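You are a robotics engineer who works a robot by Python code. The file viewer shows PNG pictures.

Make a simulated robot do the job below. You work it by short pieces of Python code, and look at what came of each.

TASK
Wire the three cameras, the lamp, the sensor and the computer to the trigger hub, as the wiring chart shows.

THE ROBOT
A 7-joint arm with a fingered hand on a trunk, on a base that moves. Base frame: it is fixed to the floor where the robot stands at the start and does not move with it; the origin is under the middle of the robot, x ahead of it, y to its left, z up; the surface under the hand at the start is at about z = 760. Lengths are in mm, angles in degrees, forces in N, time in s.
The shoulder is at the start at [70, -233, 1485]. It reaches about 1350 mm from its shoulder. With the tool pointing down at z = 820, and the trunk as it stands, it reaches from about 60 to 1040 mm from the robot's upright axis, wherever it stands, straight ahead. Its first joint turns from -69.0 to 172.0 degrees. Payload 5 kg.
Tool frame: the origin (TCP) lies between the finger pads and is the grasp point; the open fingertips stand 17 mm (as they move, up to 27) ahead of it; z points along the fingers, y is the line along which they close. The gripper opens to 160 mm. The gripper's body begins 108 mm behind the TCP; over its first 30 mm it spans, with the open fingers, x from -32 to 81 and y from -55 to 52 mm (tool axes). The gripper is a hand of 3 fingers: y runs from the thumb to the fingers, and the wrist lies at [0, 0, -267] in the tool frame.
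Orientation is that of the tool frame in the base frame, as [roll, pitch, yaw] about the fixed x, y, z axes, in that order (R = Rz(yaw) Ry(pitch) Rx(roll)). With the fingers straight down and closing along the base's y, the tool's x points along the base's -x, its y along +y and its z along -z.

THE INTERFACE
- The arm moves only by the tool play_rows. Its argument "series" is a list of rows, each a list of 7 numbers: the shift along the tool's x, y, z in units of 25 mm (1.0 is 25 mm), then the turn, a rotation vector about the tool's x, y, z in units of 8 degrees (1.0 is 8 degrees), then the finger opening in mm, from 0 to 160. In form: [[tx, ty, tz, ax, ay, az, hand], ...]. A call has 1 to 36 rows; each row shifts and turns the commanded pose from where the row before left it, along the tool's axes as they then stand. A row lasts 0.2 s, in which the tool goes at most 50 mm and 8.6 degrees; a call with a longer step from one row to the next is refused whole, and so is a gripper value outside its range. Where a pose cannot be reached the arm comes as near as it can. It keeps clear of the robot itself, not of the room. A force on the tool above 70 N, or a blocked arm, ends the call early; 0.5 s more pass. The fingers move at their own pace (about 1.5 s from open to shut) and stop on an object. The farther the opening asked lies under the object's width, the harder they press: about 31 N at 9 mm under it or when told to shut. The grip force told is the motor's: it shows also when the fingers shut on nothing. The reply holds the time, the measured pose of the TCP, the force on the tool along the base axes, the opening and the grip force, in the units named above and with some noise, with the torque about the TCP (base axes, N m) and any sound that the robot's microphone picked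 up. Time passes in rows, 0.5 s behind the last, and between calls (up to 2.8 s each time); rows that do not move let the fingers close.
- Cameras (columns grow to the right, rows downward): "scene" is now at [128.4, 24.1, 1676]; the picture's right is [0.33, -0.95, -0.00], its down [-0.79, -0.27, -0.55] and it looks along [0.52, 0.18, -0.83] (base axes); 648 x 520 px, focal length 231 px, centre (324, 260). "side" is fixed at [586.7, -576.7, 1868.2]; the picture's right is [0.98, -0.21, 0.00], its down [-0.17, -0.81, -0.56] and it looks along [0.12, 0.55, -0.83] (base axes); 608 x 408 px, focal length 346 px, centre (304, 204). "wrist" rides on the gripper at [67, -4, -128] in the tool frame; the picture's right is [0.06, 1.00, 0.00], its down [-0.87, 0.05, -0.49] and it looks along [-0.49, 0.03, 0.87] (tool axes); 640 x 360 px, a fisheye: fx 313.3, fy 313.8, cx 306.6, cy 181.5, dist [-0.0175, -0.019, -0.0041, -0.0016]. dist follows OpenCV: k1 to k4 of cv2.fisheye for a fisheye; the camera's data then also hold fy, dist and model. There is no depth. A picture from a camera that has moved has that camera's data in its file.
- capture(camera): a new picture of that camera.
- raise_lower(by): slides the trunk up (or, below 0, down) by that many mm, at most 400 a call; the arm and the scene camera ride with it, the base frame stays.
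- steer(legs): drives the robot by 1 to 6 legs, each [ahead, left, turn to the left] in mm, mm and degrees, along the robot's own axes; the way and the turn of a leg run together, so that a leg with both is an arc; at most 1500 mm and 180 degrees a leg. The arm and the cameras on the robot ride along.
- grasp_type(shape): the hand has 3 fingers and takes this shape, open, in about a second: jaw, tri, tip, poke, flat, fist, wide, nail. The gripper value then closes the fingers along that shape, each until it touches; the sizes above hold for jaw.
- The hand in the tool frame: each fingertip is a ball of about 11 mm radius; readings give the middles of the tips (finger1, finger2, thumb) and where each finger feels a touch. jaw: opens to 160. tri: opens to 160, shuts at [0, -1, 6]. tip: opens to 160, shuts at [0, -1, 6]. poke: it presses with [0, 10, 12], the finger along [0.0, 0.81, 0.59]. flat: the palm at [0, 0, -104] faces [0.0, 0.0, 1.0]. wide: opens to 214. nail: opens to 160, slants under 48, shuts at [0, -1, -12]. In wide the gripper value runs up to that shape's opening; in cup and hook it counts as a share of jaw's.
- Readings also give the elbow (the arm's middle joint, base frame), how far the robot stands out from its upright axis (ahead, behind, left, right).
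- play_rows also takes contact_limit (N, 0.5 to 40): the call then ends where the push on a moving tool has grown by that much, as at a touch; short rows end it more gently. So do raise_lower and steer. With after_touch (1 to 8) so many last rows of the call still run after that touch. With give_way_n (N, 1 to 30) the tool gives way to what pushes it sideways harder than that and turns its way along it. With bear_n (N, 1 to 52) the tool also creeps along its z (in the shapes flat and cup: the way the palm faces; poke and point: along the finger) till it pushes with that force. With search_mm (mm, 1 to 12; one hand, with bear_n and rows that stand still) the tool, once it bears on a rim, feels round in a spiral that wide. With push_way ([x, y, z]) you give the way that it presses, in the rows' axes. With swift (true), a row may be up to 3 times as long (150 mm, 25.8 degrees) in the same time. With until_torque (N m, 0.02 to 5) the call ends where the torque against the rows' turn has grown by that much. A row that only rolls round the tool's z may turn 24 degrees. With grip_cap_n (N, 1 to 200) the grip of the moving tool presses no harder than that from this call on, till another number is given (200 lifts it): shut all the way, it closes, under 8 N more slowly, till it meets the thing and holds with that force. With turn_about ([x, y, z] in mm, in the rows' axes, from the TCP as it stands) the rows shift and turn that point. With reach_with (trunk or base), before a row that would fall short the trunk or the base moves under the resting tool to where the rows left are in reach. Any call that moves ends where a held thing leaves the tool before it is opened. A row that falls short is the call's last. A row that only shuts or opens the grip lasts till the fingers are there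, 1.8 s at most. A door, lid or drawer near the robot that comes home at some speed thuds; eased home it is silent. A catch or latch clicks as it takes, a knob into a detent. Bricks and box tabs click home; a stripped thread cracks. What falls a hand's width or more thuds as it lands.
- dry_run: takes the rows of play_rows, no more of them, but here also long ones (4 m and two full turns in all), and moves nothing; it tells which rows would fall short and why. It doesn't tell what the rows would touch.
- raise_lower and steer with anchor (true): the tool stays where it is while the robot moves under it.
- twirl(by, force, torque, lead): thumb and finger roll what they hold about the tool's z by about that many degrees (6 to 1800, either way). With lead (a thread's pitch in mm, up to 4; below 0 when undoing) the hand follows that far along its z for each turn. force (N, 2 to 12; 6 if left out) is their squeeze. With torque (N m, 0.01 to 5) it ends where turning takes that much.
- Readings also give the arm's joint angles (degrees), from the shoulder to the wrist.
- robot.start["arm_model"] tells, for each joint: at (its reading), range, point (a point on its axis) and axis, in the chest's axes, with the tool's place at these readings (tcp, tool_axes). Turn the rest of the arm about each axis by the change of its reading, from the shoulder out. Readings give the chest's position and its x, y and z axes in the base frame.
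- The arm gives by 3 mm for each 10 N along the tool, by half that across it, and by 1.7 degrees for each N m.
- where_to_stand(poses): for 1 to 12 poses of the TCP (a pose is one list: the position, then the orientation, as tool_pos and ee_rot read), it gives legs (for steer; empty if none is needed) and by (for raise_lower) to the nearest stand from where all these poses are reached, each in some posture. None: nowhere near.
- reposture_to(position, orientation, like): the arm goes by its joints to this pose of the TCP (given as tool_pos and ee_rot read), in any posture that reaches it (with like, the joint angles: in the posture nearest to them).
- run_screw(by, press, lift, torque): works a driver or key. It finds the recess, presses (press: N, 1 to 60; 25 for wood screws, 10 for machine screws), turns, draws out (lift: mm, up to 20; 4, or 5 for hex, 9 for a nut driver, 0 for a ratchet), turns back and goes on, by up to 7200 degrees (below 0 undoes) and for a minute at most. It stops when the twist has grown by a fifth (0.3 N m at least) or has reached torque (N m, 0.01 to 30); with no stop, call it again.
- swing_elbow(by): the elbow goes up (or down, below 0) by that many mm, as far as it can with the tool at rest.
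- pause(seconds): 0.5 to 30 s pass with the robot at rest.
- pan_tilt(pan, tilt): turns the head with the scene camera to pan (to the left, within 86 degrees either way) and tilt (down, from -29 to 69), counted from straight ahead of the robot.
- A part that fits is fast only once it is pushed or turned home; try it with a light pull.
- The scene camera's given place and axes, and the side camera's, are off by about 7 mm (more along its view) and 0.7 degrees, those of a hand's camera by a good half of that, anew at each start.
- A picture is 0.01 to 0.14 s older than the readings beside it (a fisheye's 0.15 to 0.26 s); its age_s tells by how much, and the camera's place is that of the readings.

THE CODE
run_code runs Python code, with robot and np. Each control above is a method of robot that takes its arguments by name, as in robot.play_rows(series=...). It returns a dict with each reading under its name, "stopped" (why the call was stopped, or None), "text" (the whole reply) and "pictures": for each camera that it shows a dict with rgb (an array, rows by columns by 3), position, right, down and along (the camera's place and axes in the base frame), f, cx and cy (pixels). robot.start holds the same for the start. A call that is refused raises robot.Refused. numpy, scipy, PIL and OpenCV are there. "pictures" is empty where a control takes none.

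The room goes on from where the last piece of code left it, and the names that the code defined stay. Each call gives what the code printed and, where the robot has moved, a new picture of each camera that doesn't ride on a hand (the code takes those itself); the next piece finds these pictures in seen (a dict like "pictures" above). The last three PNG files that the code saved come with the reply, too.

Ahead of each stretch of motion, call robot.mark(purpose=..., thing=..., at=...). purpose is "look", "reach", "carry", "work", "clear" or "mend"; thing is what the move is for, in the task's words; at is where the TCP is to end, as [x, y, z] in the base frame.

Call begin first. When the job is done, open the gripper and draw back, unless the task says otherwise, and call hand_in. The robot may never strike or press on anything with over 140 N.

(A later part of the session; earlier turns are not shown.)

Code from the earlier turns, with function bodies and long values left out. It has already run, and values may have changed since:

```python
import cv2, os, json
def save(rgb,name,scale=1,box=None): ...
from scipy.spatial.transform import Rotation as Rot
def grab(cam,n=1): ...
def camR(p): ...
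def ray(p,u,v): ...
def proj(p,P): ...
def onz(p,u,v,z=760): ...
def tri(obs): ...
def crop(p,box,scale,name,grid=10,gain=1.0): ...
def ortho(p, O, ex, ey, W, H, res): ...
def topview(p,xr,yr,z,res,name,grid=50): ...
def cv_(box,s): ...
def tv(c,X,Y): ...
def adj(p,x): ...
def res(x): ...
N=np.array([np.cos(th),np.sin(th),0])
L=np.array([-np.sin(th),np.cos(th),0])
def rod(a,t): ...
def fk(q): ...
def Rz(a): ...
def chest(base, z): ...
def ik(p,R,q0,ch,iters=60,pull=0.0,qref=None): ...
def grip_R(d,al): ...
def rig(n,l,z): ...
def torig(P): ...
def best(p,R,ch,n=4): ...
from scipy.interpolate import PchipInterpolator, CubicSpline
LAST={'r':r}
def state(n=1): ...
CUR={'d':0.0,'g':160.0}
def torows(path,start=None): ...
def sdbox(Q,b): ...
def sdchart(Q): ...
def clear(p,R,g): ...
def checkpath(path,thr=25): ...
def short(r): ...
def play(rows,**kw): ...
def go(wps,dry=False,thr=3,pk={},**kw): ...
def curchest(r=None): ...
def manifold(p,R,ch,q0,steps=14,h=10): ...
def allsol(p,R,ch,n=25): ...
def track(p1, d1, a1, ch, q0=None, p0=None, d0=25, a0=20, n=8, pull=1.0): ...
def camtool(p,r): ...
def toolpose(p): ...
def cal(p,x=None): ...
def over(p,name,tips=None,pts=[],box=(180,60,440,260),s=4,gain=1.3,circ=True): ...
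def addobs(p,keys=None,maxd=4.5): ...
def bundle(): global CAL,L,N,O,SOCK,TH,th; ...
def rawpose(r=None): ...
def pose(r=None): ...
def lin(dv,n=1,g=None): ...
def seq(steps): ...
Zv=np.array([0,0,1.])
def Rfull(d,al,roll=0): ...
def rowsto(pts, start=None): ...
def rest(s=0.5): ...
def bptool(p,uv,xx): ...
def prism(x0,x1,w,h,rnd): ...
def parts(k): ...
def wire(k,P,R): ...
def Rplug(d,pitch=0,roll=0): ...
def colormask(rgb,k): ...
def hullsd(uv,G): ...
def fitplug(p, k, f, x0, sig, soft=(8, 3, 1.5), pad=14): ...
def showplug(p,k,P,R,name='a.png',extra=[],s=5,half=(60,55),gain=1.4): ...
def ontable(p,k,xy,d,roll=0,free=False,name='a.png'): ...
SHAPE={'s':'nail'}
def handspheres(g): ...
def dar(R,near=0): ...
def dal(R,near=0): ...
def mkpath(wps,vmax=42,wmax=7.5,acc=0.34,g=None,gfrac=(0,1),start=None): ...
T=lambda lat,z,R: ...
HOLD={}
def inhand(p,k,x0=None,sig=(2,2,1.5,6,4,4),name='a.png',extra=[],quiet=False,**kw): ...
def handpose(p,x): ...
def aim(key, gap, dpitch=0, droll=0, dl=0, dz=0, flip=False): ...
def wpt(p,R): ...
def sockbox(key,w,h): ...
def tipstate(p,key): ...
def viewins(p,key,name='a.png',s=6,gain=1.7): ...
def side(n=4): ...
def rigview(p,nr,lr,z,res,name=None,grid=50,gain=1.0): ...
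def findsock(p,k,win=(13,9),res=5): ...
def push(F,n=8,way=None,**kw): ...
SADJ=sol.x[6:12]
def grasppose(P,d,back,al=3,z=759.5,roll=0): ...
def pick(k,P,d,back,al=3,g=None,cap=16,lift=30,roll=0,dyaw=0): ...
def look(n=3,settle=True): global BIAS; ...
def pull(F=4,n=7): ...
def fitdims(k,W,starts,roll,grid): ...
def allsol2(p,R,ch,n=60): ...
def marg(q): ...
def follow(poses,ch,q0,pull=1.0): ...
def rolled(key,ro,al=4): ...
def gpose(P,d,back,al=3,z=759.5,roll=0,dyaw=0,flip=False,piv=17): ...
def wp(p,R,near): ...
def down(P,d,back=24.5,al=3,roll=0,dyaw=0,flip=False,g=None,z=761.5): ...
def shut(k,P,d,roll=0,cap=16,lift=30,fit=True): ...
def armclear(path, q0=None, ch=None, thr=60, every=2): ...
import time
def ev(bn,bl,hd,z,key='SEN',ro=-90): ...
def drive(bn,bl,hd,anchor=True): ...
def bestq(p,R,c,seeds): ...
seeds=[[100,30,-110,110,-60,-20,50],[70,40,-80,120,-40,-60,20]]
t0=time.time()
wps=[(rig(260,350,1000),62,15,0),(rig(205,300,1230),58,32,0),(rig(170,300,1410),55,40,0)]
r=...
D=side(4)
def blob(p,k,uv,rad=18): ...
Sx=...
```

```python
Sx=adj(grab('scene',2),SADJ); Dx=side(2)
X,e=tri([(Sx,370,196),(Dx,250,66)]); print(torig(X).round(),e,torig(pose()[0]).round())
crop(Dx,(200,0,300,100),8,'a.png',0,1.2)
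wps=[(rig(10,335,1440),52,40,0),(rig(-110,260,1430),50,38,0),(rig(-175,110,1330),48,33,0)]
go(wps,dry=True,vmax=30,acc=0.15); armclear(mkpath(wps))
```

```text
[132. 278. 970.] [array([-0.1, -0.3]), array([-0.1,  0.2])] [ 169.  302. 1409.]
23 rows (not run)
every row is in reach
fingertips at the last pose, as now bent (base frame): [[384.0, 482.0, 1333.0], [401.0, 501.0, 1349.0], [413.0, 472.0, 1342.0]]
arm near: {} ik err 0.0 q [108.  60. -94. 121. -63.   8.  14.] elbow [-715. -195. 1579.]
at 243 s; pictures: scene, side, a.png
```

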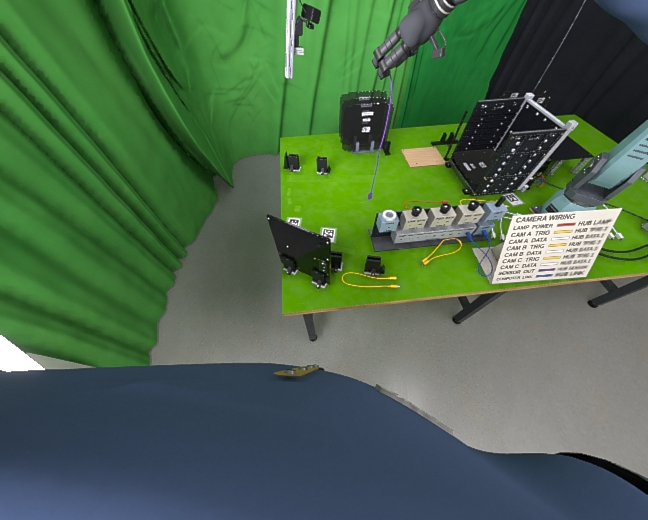

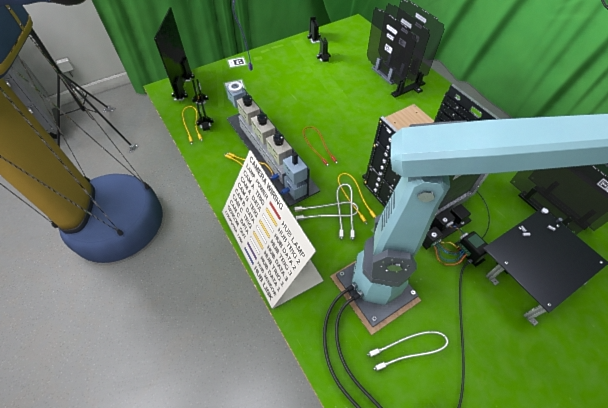

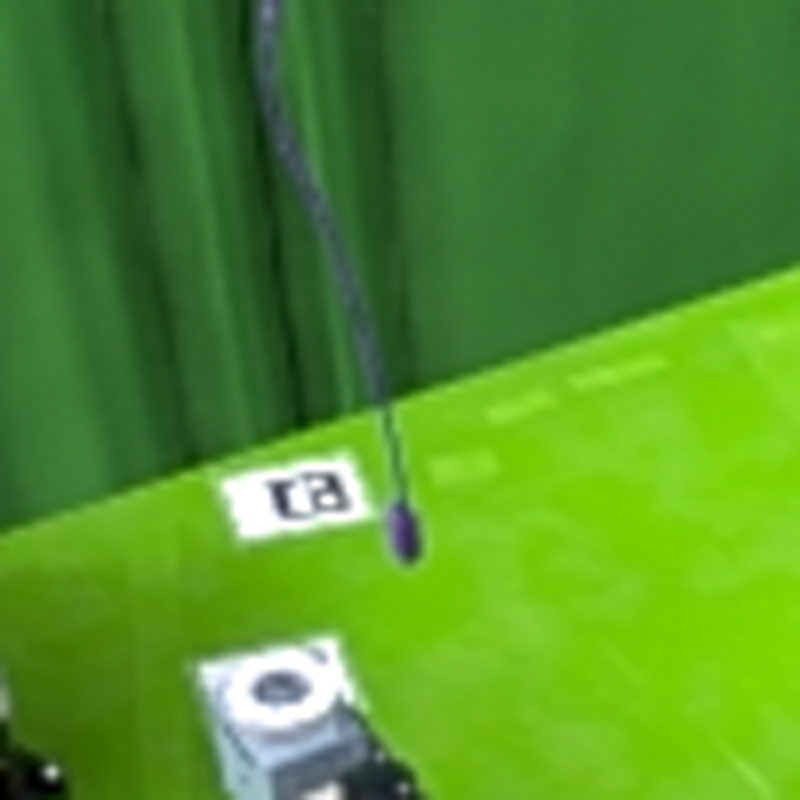

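```python
wps=[(rig(40,315,1448),53,40,0),(rig(-90,240,1430),51,38,0),(rig(-168,112,1255),48,31,0)]
r=go(wps,vmax=32,acc=0.13)
r=rest(1.5)
Sx=adj(grab('scene',1),SADJ); Dx=side(1)
crop(Sx,(350,180,560,320),5,'a.png',10,1.2); crop(Dx,(150,80,300,220),7,'b.png',10,1.2)
```

```text
t248.3 pos[ 412.6  494.6 1255.7] rig[-169.2  113.8 1255.7] d48.1 al31.2 roll0.1 F(n,l,z)[0.3 1.3 0.1] M[-0.02, 0.02, 0.0] w4.5 ff15.8 q[ 92  58 -81 121 -68   1  11] el[  32   29 1501] 
   > touch: [[12.4, 3.6, -11.1], [-14.5, 4.1, -11.8], [-1.9, -6.6, -11.4]]
   > joints allow a turn about the tool's z of: [160.0, -180.0]
t250.3 pos[ 412.7  494.6 1255.7] rig[-169.1  113.7 1255.7] d48.1 al31.1 roll0.1 F(n,l,z)[ 0.6  0.4 -0.6] M[0.01, 0.0, 0.01] w4.5 ff16.5 q[ 92  58 -81 121 -68   1  11] el[  31   26 1501] 
   > mean force: [0.21, 0.07, -0.28]
   > touch: [[12.1, 4.0, -11.1], [-14.3, 3.6, -12.1], [-1.2, -6.4, -11.3]]
at 252 s; pictures: scene, side, a.png, b.png
```

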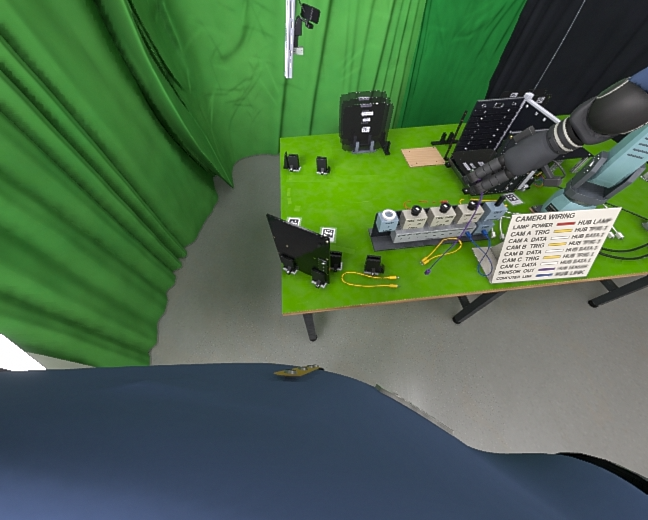

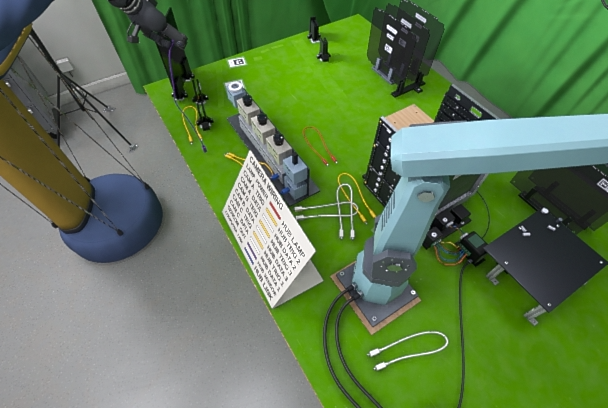

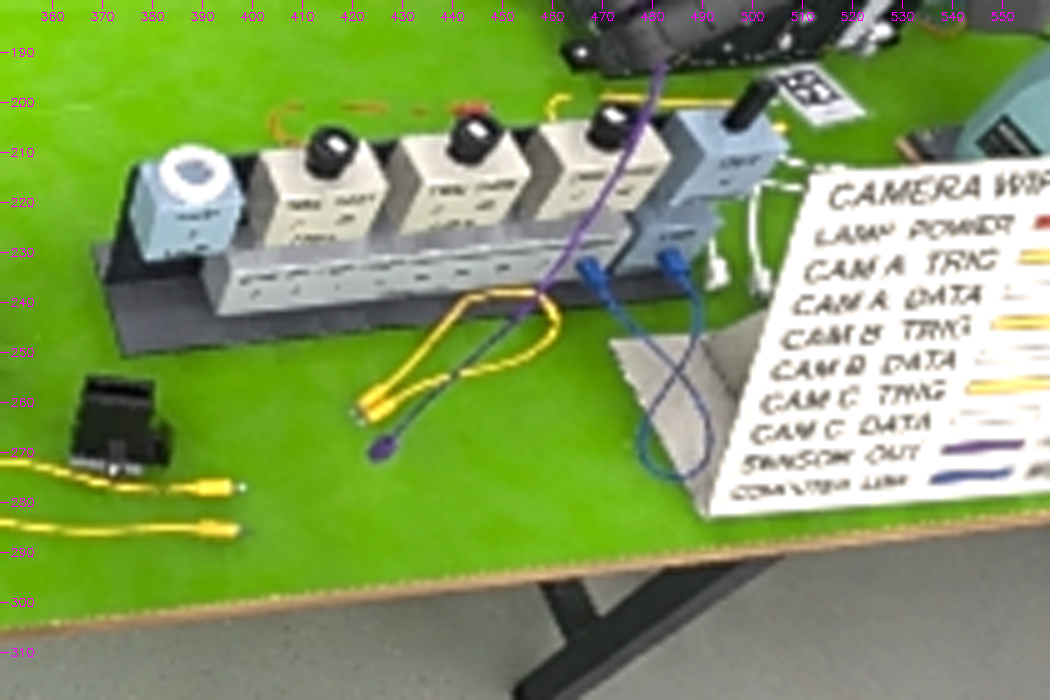

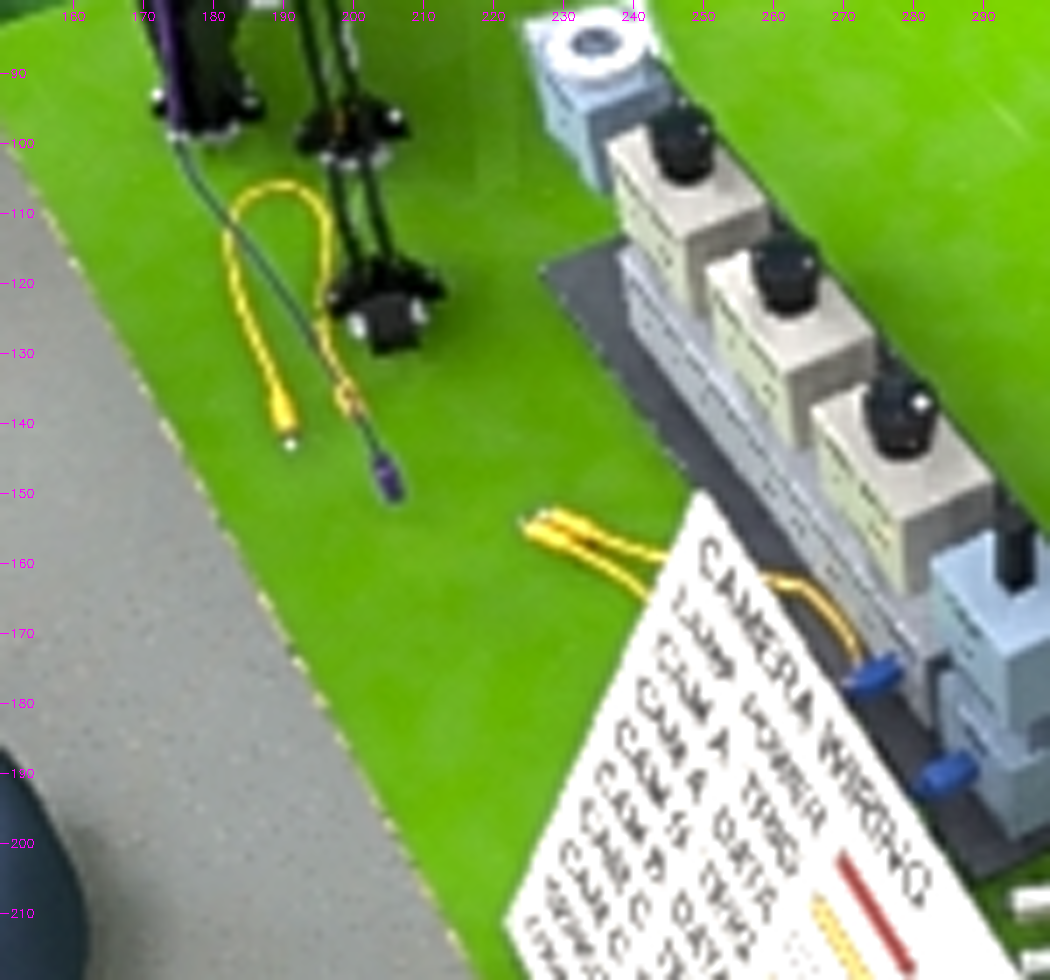

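```python
X,e=tri([(Sx,425.5,268.8),(Dx,204.5,147.5)]); print(torig(X).round(),e)
W=look(3,settle=False); x=inhand(W,'purple',[-26,-3,-4,-6,5.5,90],sig=(3,2,1.0,10,1.5,3)); HOLD['x']=x
pa,Ra=aim('SEN',30); print(torig(pa).round(1),Ra.round(2),dar(Ra,20))
```

```text
[-189.   87.  827.] [array([0.3, 0.8]), array([ 0.6, -0.6])]
in hand [-27.   -4.   -3.3  -7.2   6.1  87.3] rms 0.086
[ -63.8 -265.2  903.9] [[-0.89 -0.13  0.44]
 [-0.44 -0.01 -0.9 ]
 [ 0.12 -0.99 -0.05]] (np.float64(94.97477376575847), np.float64(-68.68783155220156), np.float64(-82.63420294956518))
at 253 s; pictures: a.png
```

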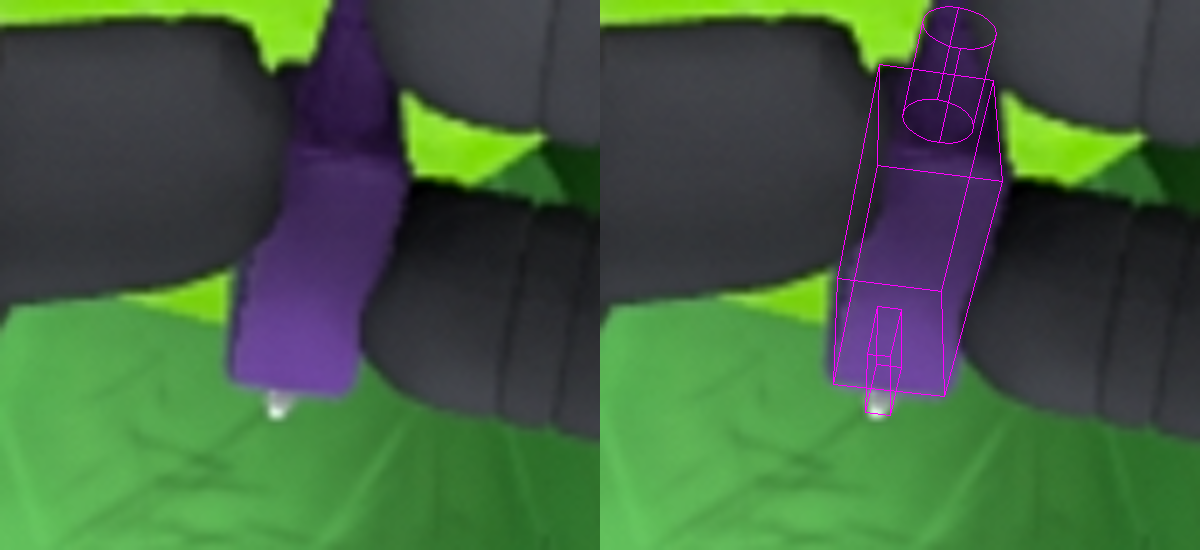

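```python
def mkpath2(wps,vmax=42,wmax=7.5,acc=0.34,g=None,gfrac=(0,1),start=None):
    p0,R0=start or pose(); Ps=[p0]; Q=[Rot.from_matrix(R0).as_quat()]
    for w in wps:
        R=w[1] if np.ndim(w[1])==2 else Rfull(*w[1:]); q=Rot.from_matrix(R).as_quat(); Ps.append(np.asarray(w[0],float)); Q.append(q*np.sign(q@Q[-1]))
    K=np.c_[np.array(Ps),np.array(Q)]
    def seg(X):
        Rs=Rot.from_quat(X[:,3:]); return np.linalg.norm(np.diff(X[:,:3],axis=0),axis=1)/vmax,np.degrees((Rs[:-1].inv()*Rs[1:]).magnitude())/wmax
    s=np.r_[0,np.cumsum(np.maximum(np.maximum(*seg(K)),1e-3))]
    f=PchipInterpolator(s,K); u=np.linspace(0,s[-1],600); X=f(u)
    c=np.r_[0,np.cumsum(np.maximum(*seg(X))+1e-9)]; T=max(c[-1],1e-3); n=1
    while True:
        v=np.minimum(1,np.minimum(np.arange(1,n+1),np.arange(n,0,-1))*acc)
        if v.sum()>=T: break
        n+=1
    cs=np.cumsum(v)/v.sum(); X=f(np.interp(cs*c[-1],c,u)); g1=CUR['g'] if g is None else g
    return [(x[:3],Rot.from_quat(x[3:]).as_matrix(),CUR['g']+(g1-CUR['g'])*np.clip((k-gfrac[0])/max(gfrac[1]-gfrac[0],1e-6),0,1),0) for k,x in zip(cs,X)]
def go2(wps,dry=False,thr=3,pk={},arm=True,**kw):
    path=mkpath2(wps,**kw); c=checkpath(path); rows=torows(path)
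    if c: print('near:',c)
    if dry or any(v[0]<thr for v in c.values()):
        print(len(rows),'rows (not run)')
        m=max(1,int(np.ceil(len(path)/36))); print(robot.dry_run(series=torows(path[::-1][::m][::-1]))['text'].split('\nfingertips')[0])
        if arm: armclear(path)
        return None
    nc=int(np.ceil(len(rows)/36)); k=int(np.ceil(len(rows)/nc))
    for i in range(0,len(rows),k):
        r=play(rows[i:i+k],**pk)
        if r['stopped'] or 'out of reach' in r['text']: break
    return r
_hs=handspheres
def handspheres(g):
    S=_hs(g)
    if SHAPE['s']=='nail' and g<=48: S=np.r_[S,[(x,g/2+31.5,-20.5,13) for x in(-15,15)]]
    return S
pa,Ra=aim('SEN',22)
wps=[(rig(-178,98,1205),46,27,0),(rig(-188,15,1120),42,18,-8),(rig(-180,-70,1040),35,10,-35),(rig(-120,-112,975),25,5,-75),(rig(-72,-160,925),Ra),(pa,Ra)]
go2(wps,dry=True,vmax=30,acc=0.25)
```

```text
near: {'block': (15, 25)}
26 rows (not run)
would fall short: row 17, 18, 19, 20 (row 17: joint 3, 5 at its end (1 is at the shoulder); short by 15.0 mm and 7.0 degrees; another posture of the arm reaches the last pose; with reach_with the robot looks for a place from which the rows are in reach)
arm near: {'rig': (42, 24), 'lens': (54, 22)} ik err 150.3 q [  65.   24. -106.   53.  -50.  -91.  -13.] elbow [-447.  -23. 1248.]
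at 253 s; pictures: scene, side
```

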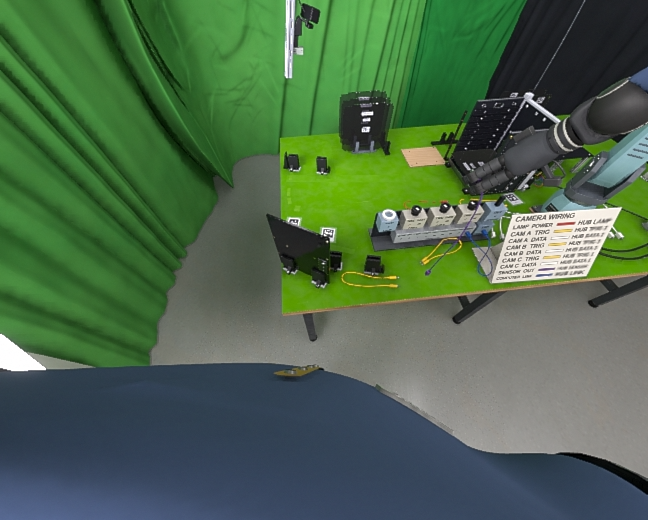

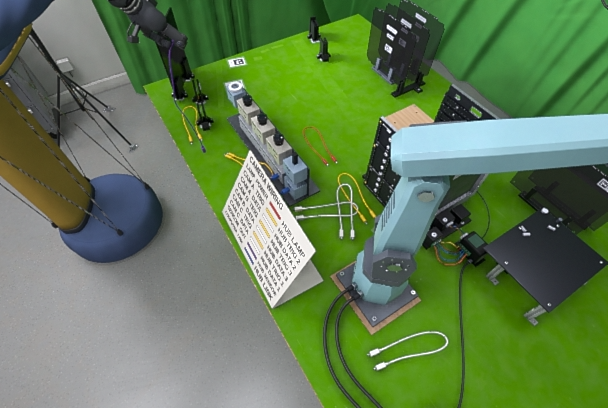

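```python
for al1,al2,d2 in[(40,35,35),(45,42,45),(35,30,50)]:
    wps=[(rig(-172,105,1205),45,35,0),(rig(-178,22,1122),42,al1,-15),(rig(-165,-62,1042),d2,al2,-45),(rig(-110,-112,978),d2-5,al2/2,-75),(rig(-66,-170,925),25,8,-88),(pa,Ra)]
    print(al1,al2,d2); go2(wps,dry=True,vmax=30,acc=0.25)
```

```text
40 35 35
near: {'block': (15, 24)}
25 rows (not run)
every row is in reach
arm near: {'rig': (42, 24), 'lens': (55, 24)} ik err 0.0 q [  64.   28. -108.   59.  -13.  -93.  -46.] elbow [-480.  -50. 1246.]
45 42 45
near: {'block': (15, 25)}
26 rows (not run)
every row is in reach
arm near: {'rig': (42, 25), 'lens': (55, 25)} ik err 0.1 q [  42.   15.  -64.   40.   79.  -49. -150.] elbow [-496.   92. 1082.]
35 30 50
near: {'block': (15, 25)}
26 rows (not run)
every row is in reach
arm near: {'rig': (42, 25), 'lens': (55, 25)} ik err 0.0 q [  42.   15.  -64.   40.   79.  -50. -150.] elbow [-496.   92. 1083.]
at 253 s; pictures: scene, side
```

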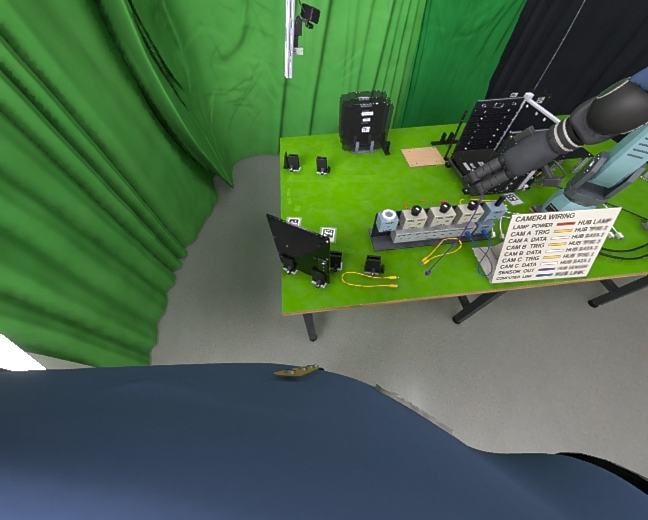

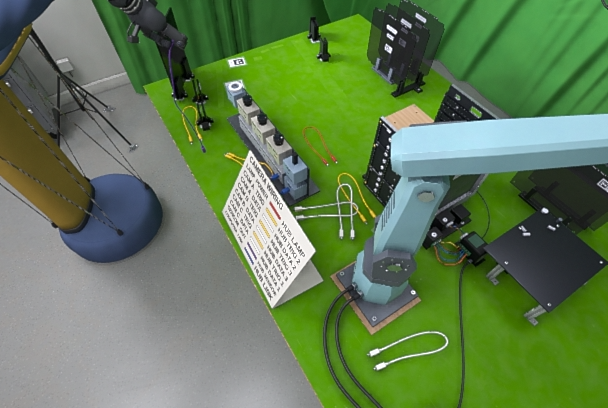

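```python
wps=[(rig(-172,105,1205),45,35,0),(rig(-178,22,1122),42,40,-15),(rig(-165,-62,1042),35,35,-45),(rig(-110,-112,978),30,17,-75),(pa+L*65+Zv*8-N*6,Ra)]
r=go2(wps,vmax=30,acc=0.25)
W=look(4); save(np.clip(W['rgb']*1.3,0,255),'a.png',2)
Sx=adj(grab('scene',4),SADJ); Dx=side(4)
crop(Sx,(350,180,560,320),5,'b.png',10,1.2); crop(Dx,(170,100,330,240),7,'c.png',10,1.2)
```

```text
t257.6 pos[620.2 234.6 912. ] rig[ -63.2 -201.6  912. ] d94.9 al-68.7 roll-82.6 F(n,l,z)[ 0.4 -0.1 -0.1] M[-0.01, -0.03, -0.01] w4.8 ff15.5 q[  65   28 -115   67   18 -102  -72] el[ 177  237 1254] 
   > touch: [[11.6, 4.1, -10.8], [-14.3, 4.1, -11.8], [-2.0, -7.2, -10.9]]
   > joints allow a turn about the tool's z of: [300.0, -180.0]
at 267 s; pictures: scene, side, a.png, b.png, c.png
```

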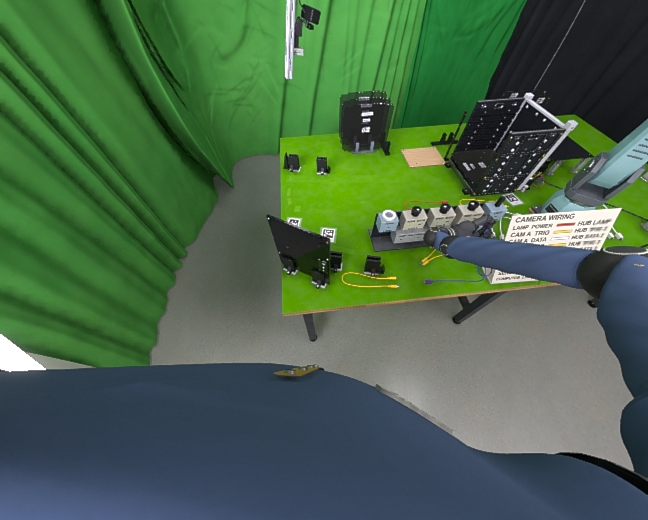

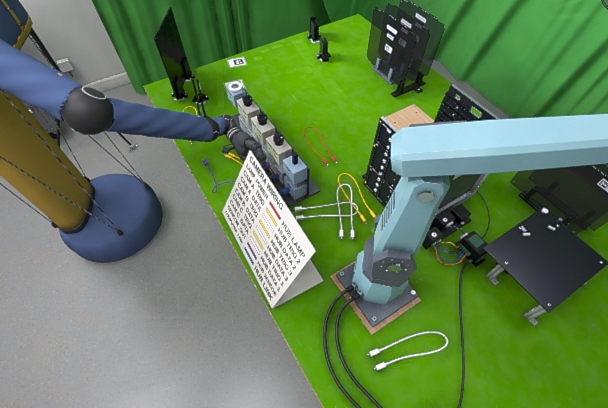

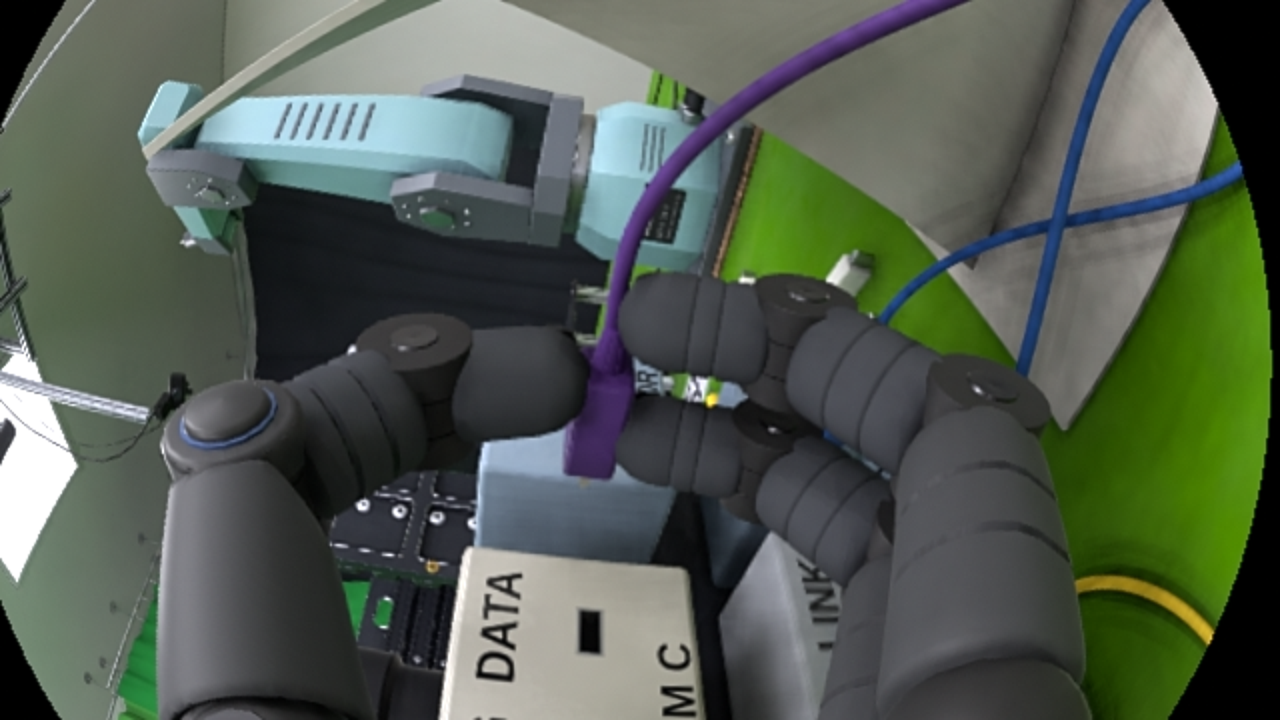

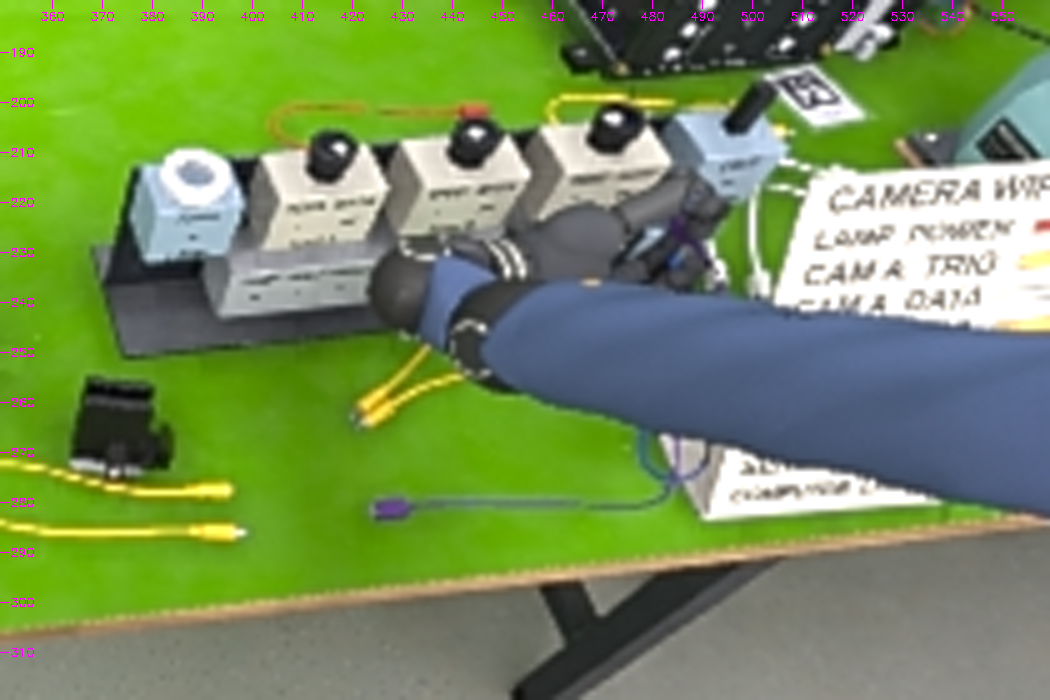

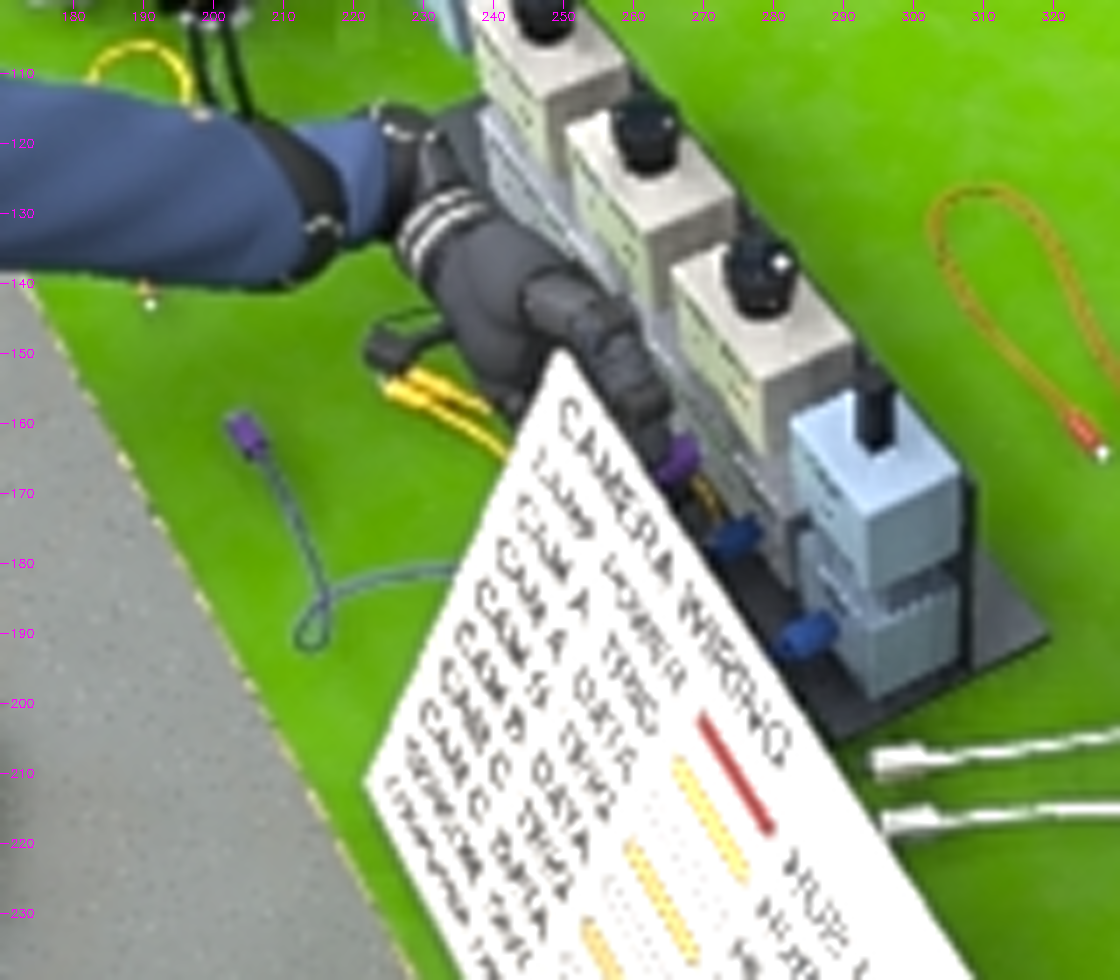

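```python
print(findsock(W,'CD')); x=inhand(W,'purple',[-26.5,-3.5,-4,-7,5.5,89],sig=(3,2,1.0,10,1.5,3)); HOLD['x']=x
pa,Ra=aim('SEN',12,dpitch=1)
r=go2([(pa-N*6+L*25,Ra),(pa,Ra)],vmax=22,acc=0.4)
W=look(5); print(findsock(W,'SEN'),findsock(W,'CD')); x=inhand(W,'purple',[-26.5,-3.5,-4,-7,5.5,89],sig=(3,2,1.0,10,1.5,3),name=None); HOLD['x']=x
tipstate(W,'SEN'); viewins(W,'SEN','a.png'); save(np.clip(W['rgb']*1.3,0,255),'b.png',2)
```

```text
(array([294.50094809, 315.32897766]), (0.28, 1.92), (13.2, 5.6))
in hand [-25.6  -4.   -5.2  -7.8   5.   86.5] rms 0.061
near: {'rig': (19, 4), 'block': (15, 4)}
t272.0 pos[660.7 180.6 903.5] rig[ -43.7 -266.3  903.5] d88.4 al-63.2 roll-82.7 F(n,l,z)[-0.4 -0.2  0.4] M[0.01, 0.02, -0.03] w4.8 ff16.3 q[  63   27 -110   57   17  -93  -73] el[ 177  246 1236] 
   > touch: [[11.7, 4.9, -10.0], [-14.3, 3.7, -11.5], [-2.9, -7.8, -10.4]]
   > joints allow a turn about the tool's z of: [360.0, -200.0]
(array([286.10156684, 250.52590798]), (1.72, 1.33), (9.2, 3.4)) None
in hand [-26.8  -4.1  -4.3  -8.    5.2  86. ] rms 0.058
tip n -10.1 dl 1.5 dz 0.3  yaw/pitch/roll [-0.1 -1.5 -0.8]
at 276 s; pictures: scene, side, a.png, b.png
```

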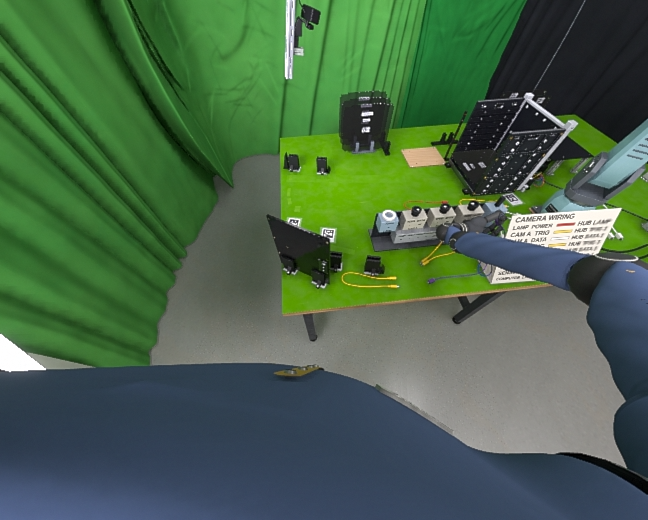

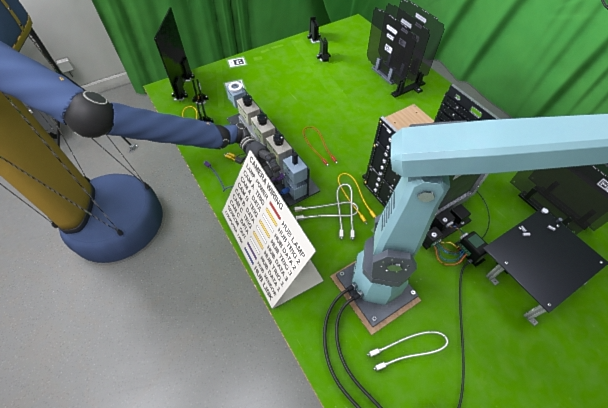

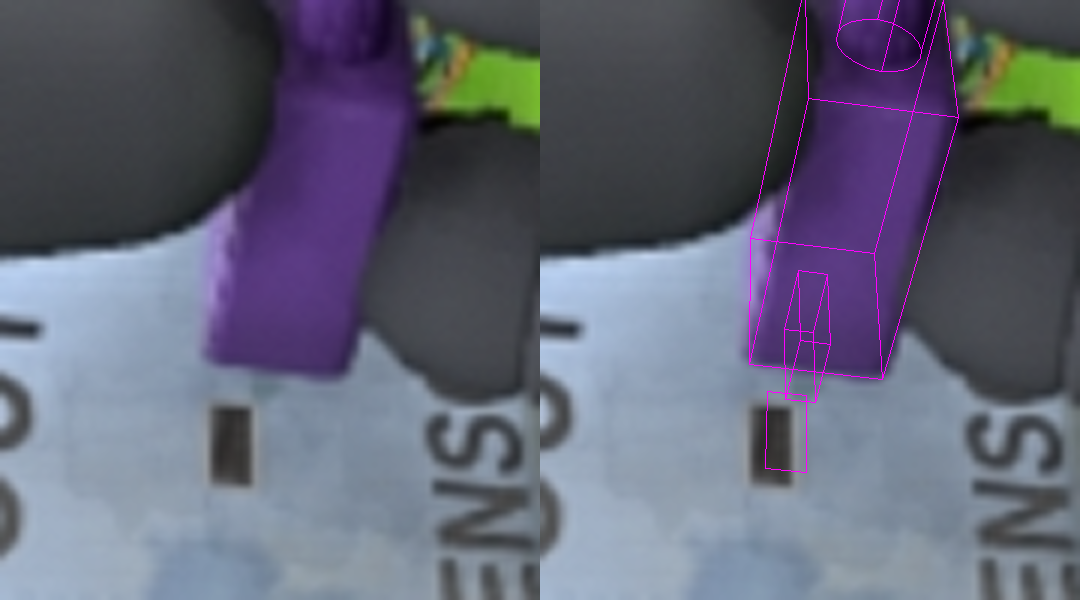

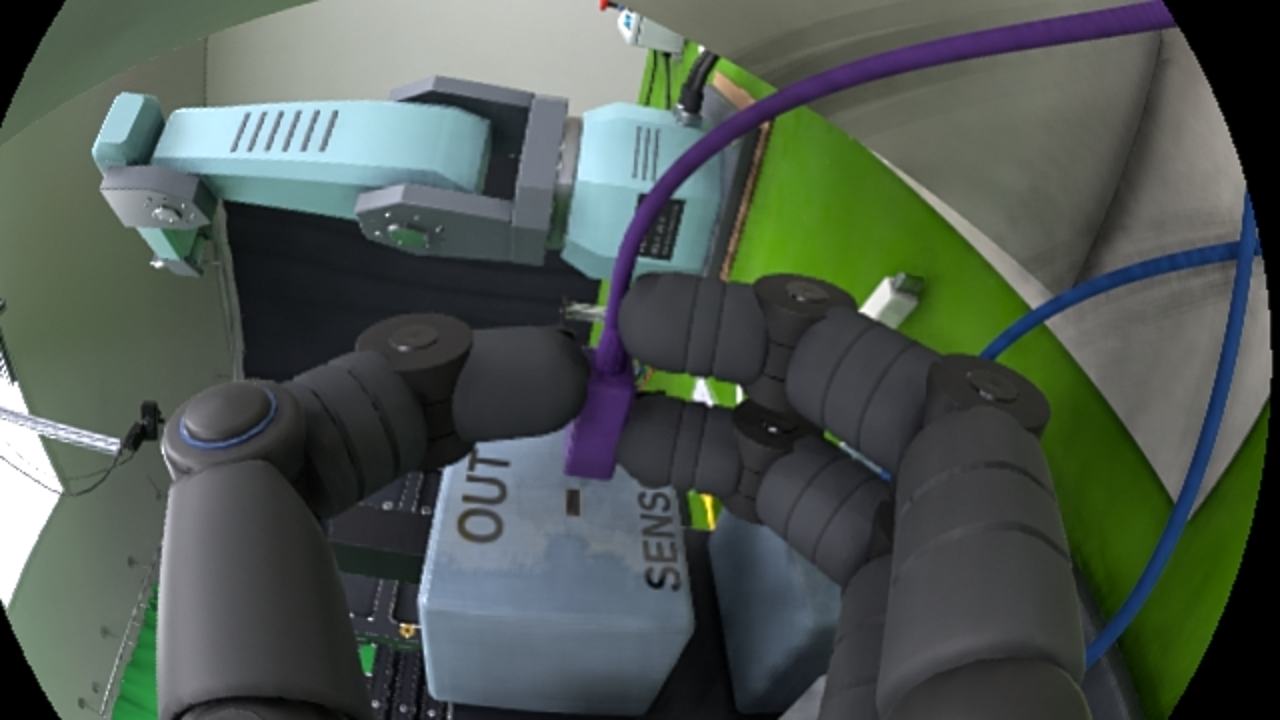

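```python
def align(W,key,use=True):
    f=findsock(W,key); off=np.array(f[1]) if (f and use) else np.zeros(2)
    T=tipstate(W,key); print('sock',off,'err',(T[1:]-off).round(2)); return T[0],off-T[1:]
n0,c=align(W,'SEN')
robot.mark(purpose='work',thing='purple plug into SENSOR OUT',at=[float(v) for v in pose()[0]+N*17])
r=play(seq([(L*c[0]+Zv*(c[1]-0.2)+N*(-n0-4),2,None),(N*10,4,None)]),contact_limit=4)
W=look(4); align(W,'SEN',False); viewins(W,'SEN','a.png'); short(LAST['r'])
```

```text
tip n -10.1 dl 1.5 dz 0.3  yaw/pitch/roll [-0.1 -1.5 -0.8]
sock [1.72 1.33] err [-0.18 -1.06]
t279.3 pos[671.8 184.7 902.4] rig[ -31.9 -266.2  902.4] d88.1 al-62.8 roll-82.8 F(n,l,z)[-1.1  0.2  0.1] M[0.02, 0.0, 0.0] w4.7 ff16.0 q[  62   26 -109   55   16  -92  -73] el[ 176  258 1229] STOP:stopped in row 6: the force on the tool changed by as much as was asked; the commanded pose now lies on the row's line, as far along as the tool got
   > touch: [[11.1, 3.5, -10.2], [-13.8, 4.2, -10.4], [-3.6, -6.4, -10.8]]
   > joints allow a turn about the tool's z of: [360.0, -200.0]
   > stopped in row 6: the force on the tool changed by as much as was asked; the commanded pose now lies on the row's line, as far along as the tool got
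tip n 2.3 dl 0.1 dz 1.3  yaw/pitch/roll [-0.2 -1.4 -0.7]
sock [0. 0.] err [0.06 1.32]
t280.3 pos[672.1 185.4 904.6] rig[ -31.3 -265.7  904.6] d87.3 al-62.1 roll-82.8 F(n,l,z)[-0.1  0.7  0.7] M[0.01, -0.04, 0.04] w4.2 ff16.8 q[  62   26 -109   55   16  -92  -73] el[ 174  258 1231] 
   > mean force: [-0.42, -0.05, -0.51]
   > touch: [[11.0, 4.2, -9.7], [-14.2, 3.9, -11.0], [-2.8, -7.2, -9.9]]
at 283 s; pictures: scene, side, a.png
```

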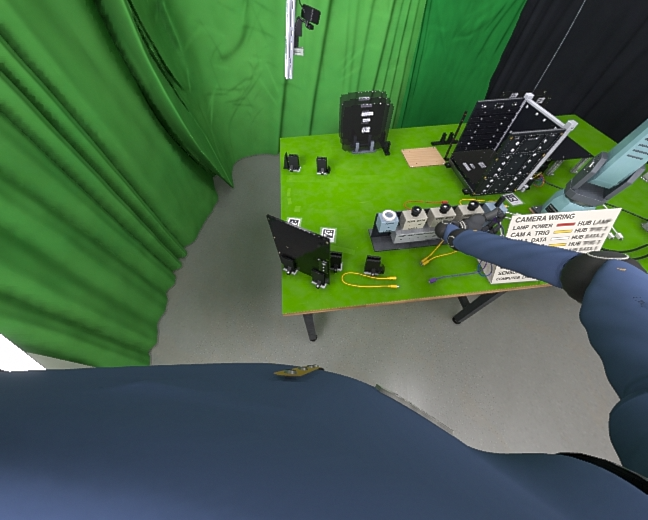

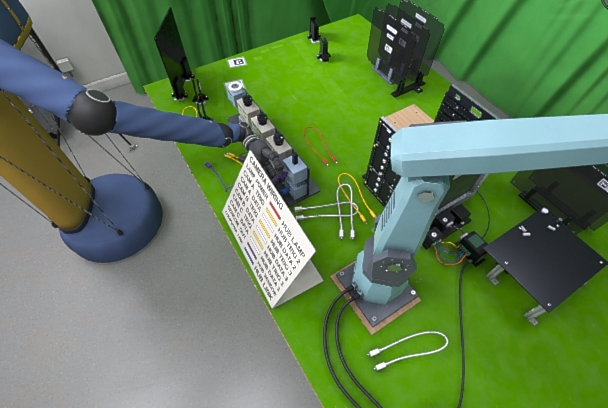

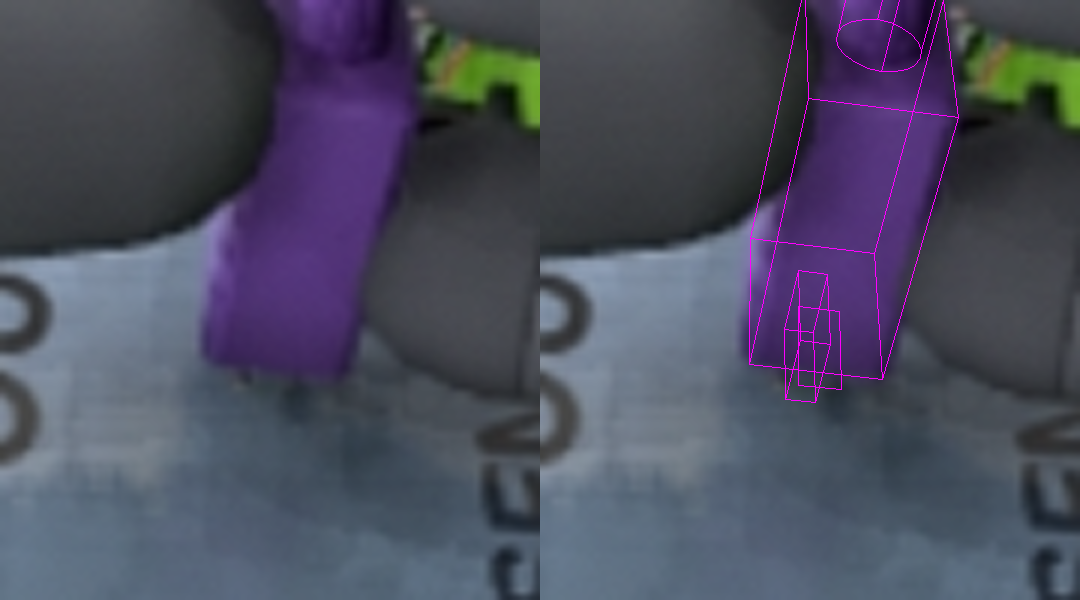

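```python
r=push(14,8,grip_cap_n=24)
W=look(4); align(W,'SEN',False); x=inhand(W,'purple',HOLD['x'],sig=(3,2,1.0,10,1.5,3),name=None); viewins(W,'SEN','a.png'); short(LAST['r'])
```

```text
t288.5 pos[674.6 184.4 905.1] rig[ -29.3 -267.5  905.1] d89.8 al-64.3 roll-82.9 F(n,l,z)[-14.8   0.9   1.9] M[0.06, -0.07, 0.2] w3.8 ff24.0 q[  62   26 -109   54   16  -92  -73] el[ 176  257 1226] 
   > mean force: [-11.95, -3.48, 1.82]
   > touch: [[11.8, 4.1, -8.5], [-13.0, 4.6, -9.1], [-2.7, -7.3, -8.4]]
   > joints allow a turn about the tool's z of: [360.0, -190.0]
tip n 2.6 dl -1.5 dz 1.9  yaw/pitch/roll [-0.1 -1.5 -0.8]
sock [0. 0.] err [-1.47  1.92]
in hand [-26.   -3.7  -4.8  -7.3   4.8  84.8] rms 0.038
t289.0 pos[673.  184.  905.2] rig[ -30.9 -267.3  905.2] d89.8 al-64.3 roll-82.9 F(n,l,z)[-14.1   0.8   2.7] M[0.1, -0.08, 0.2] w3.8 ff24.3 q[  62   26 -109   54   16  -92  -73] el[ 176  257 1226] 
   > mean force: [-13.54, -4.79, 2.09]
   > touch: [[12.5, 3.3, -9.1], [-13.0, 3.8, -9.2], [-2.8, -7.0, -9.2]]
at 289 s; pictures: scene, side, a.png
```

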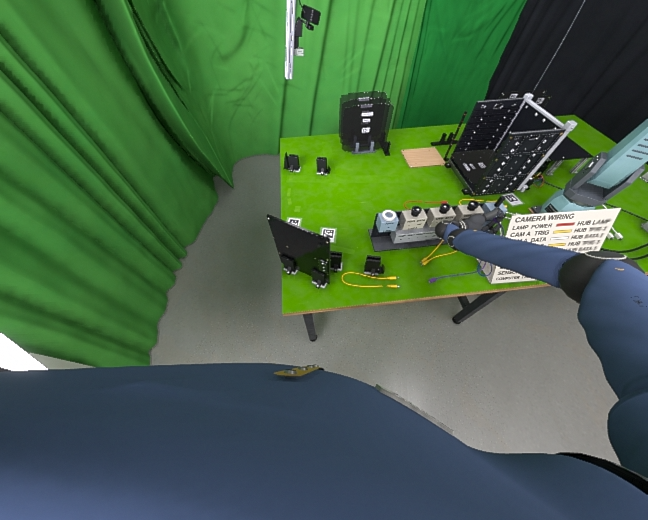

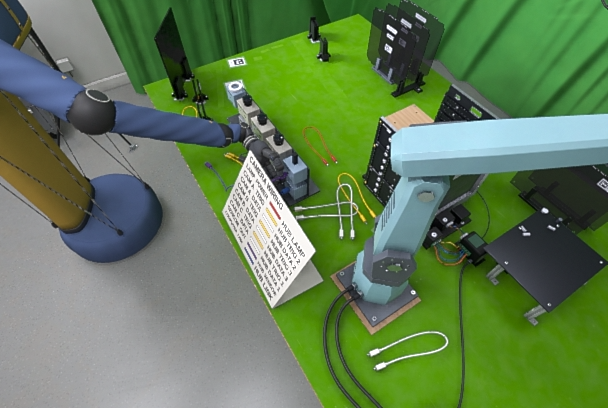

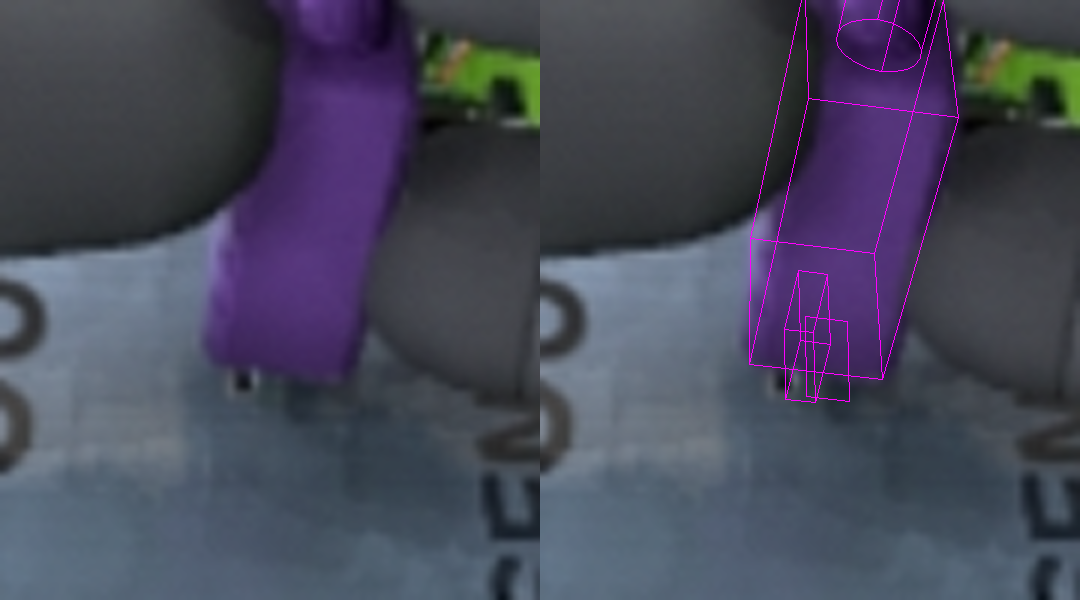

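```python
r=play(seq([(-N*7.5,2,None),(Zv*1.2,1,None),(N*1.5,1,None)]))
W=look(4); align(W,'SEN',False); viewins(W,'SEN','a.png',s=7,gain=2.2); short(LAST['r'])
```

```text
t290.0 pos[671.8 183.6 906.5] rig[ -32.2 -267.2  906.5] d88.2 al-62.8 roll-82.8 F(n,l,z)[ 0.7 -0.7 -1.5] M[0.01, -0.02, -0.04] w3.5 ff16.9 q[  62   26 -109   55   16  -92  -73] el[ 176  255 1236] 
   > touch: [[10.3, 4.1, -9.4], [-14.2, 3.9, -10.9], [-1.6, -6.6, -10.2]]
   > joints allow a turn about the tool's z of: [360.0, -200.0]
tip n 1.4 dl -1.8 dz 2.7  yaw/pitch/roll [-0.2 -1.4 -0.8]
sock [0. 0.] err [-1.84  2.65]
t291.0 pos[671.9 183.3 905.9] rig[ -32.2 -267.6  905.9] d89.1 al-63.9 roll-82.8 F(n,l,z)[-0.  -0.9 -0.6] M[0.02, -0.01, -0.01] w3.4 ff16.9 q[  62   26 -109   55   16  -92  -73] el[ 176  255 1236] 
   > mean force: [-0.2, -0.53, -0.84]
   > touch: [[10.3, 4.1, -9.8], [-13.9, 3.5, -11.3], [-2.0, -6.6, -10.8]]
at 294 s; pictures: scene, side, a.png
```

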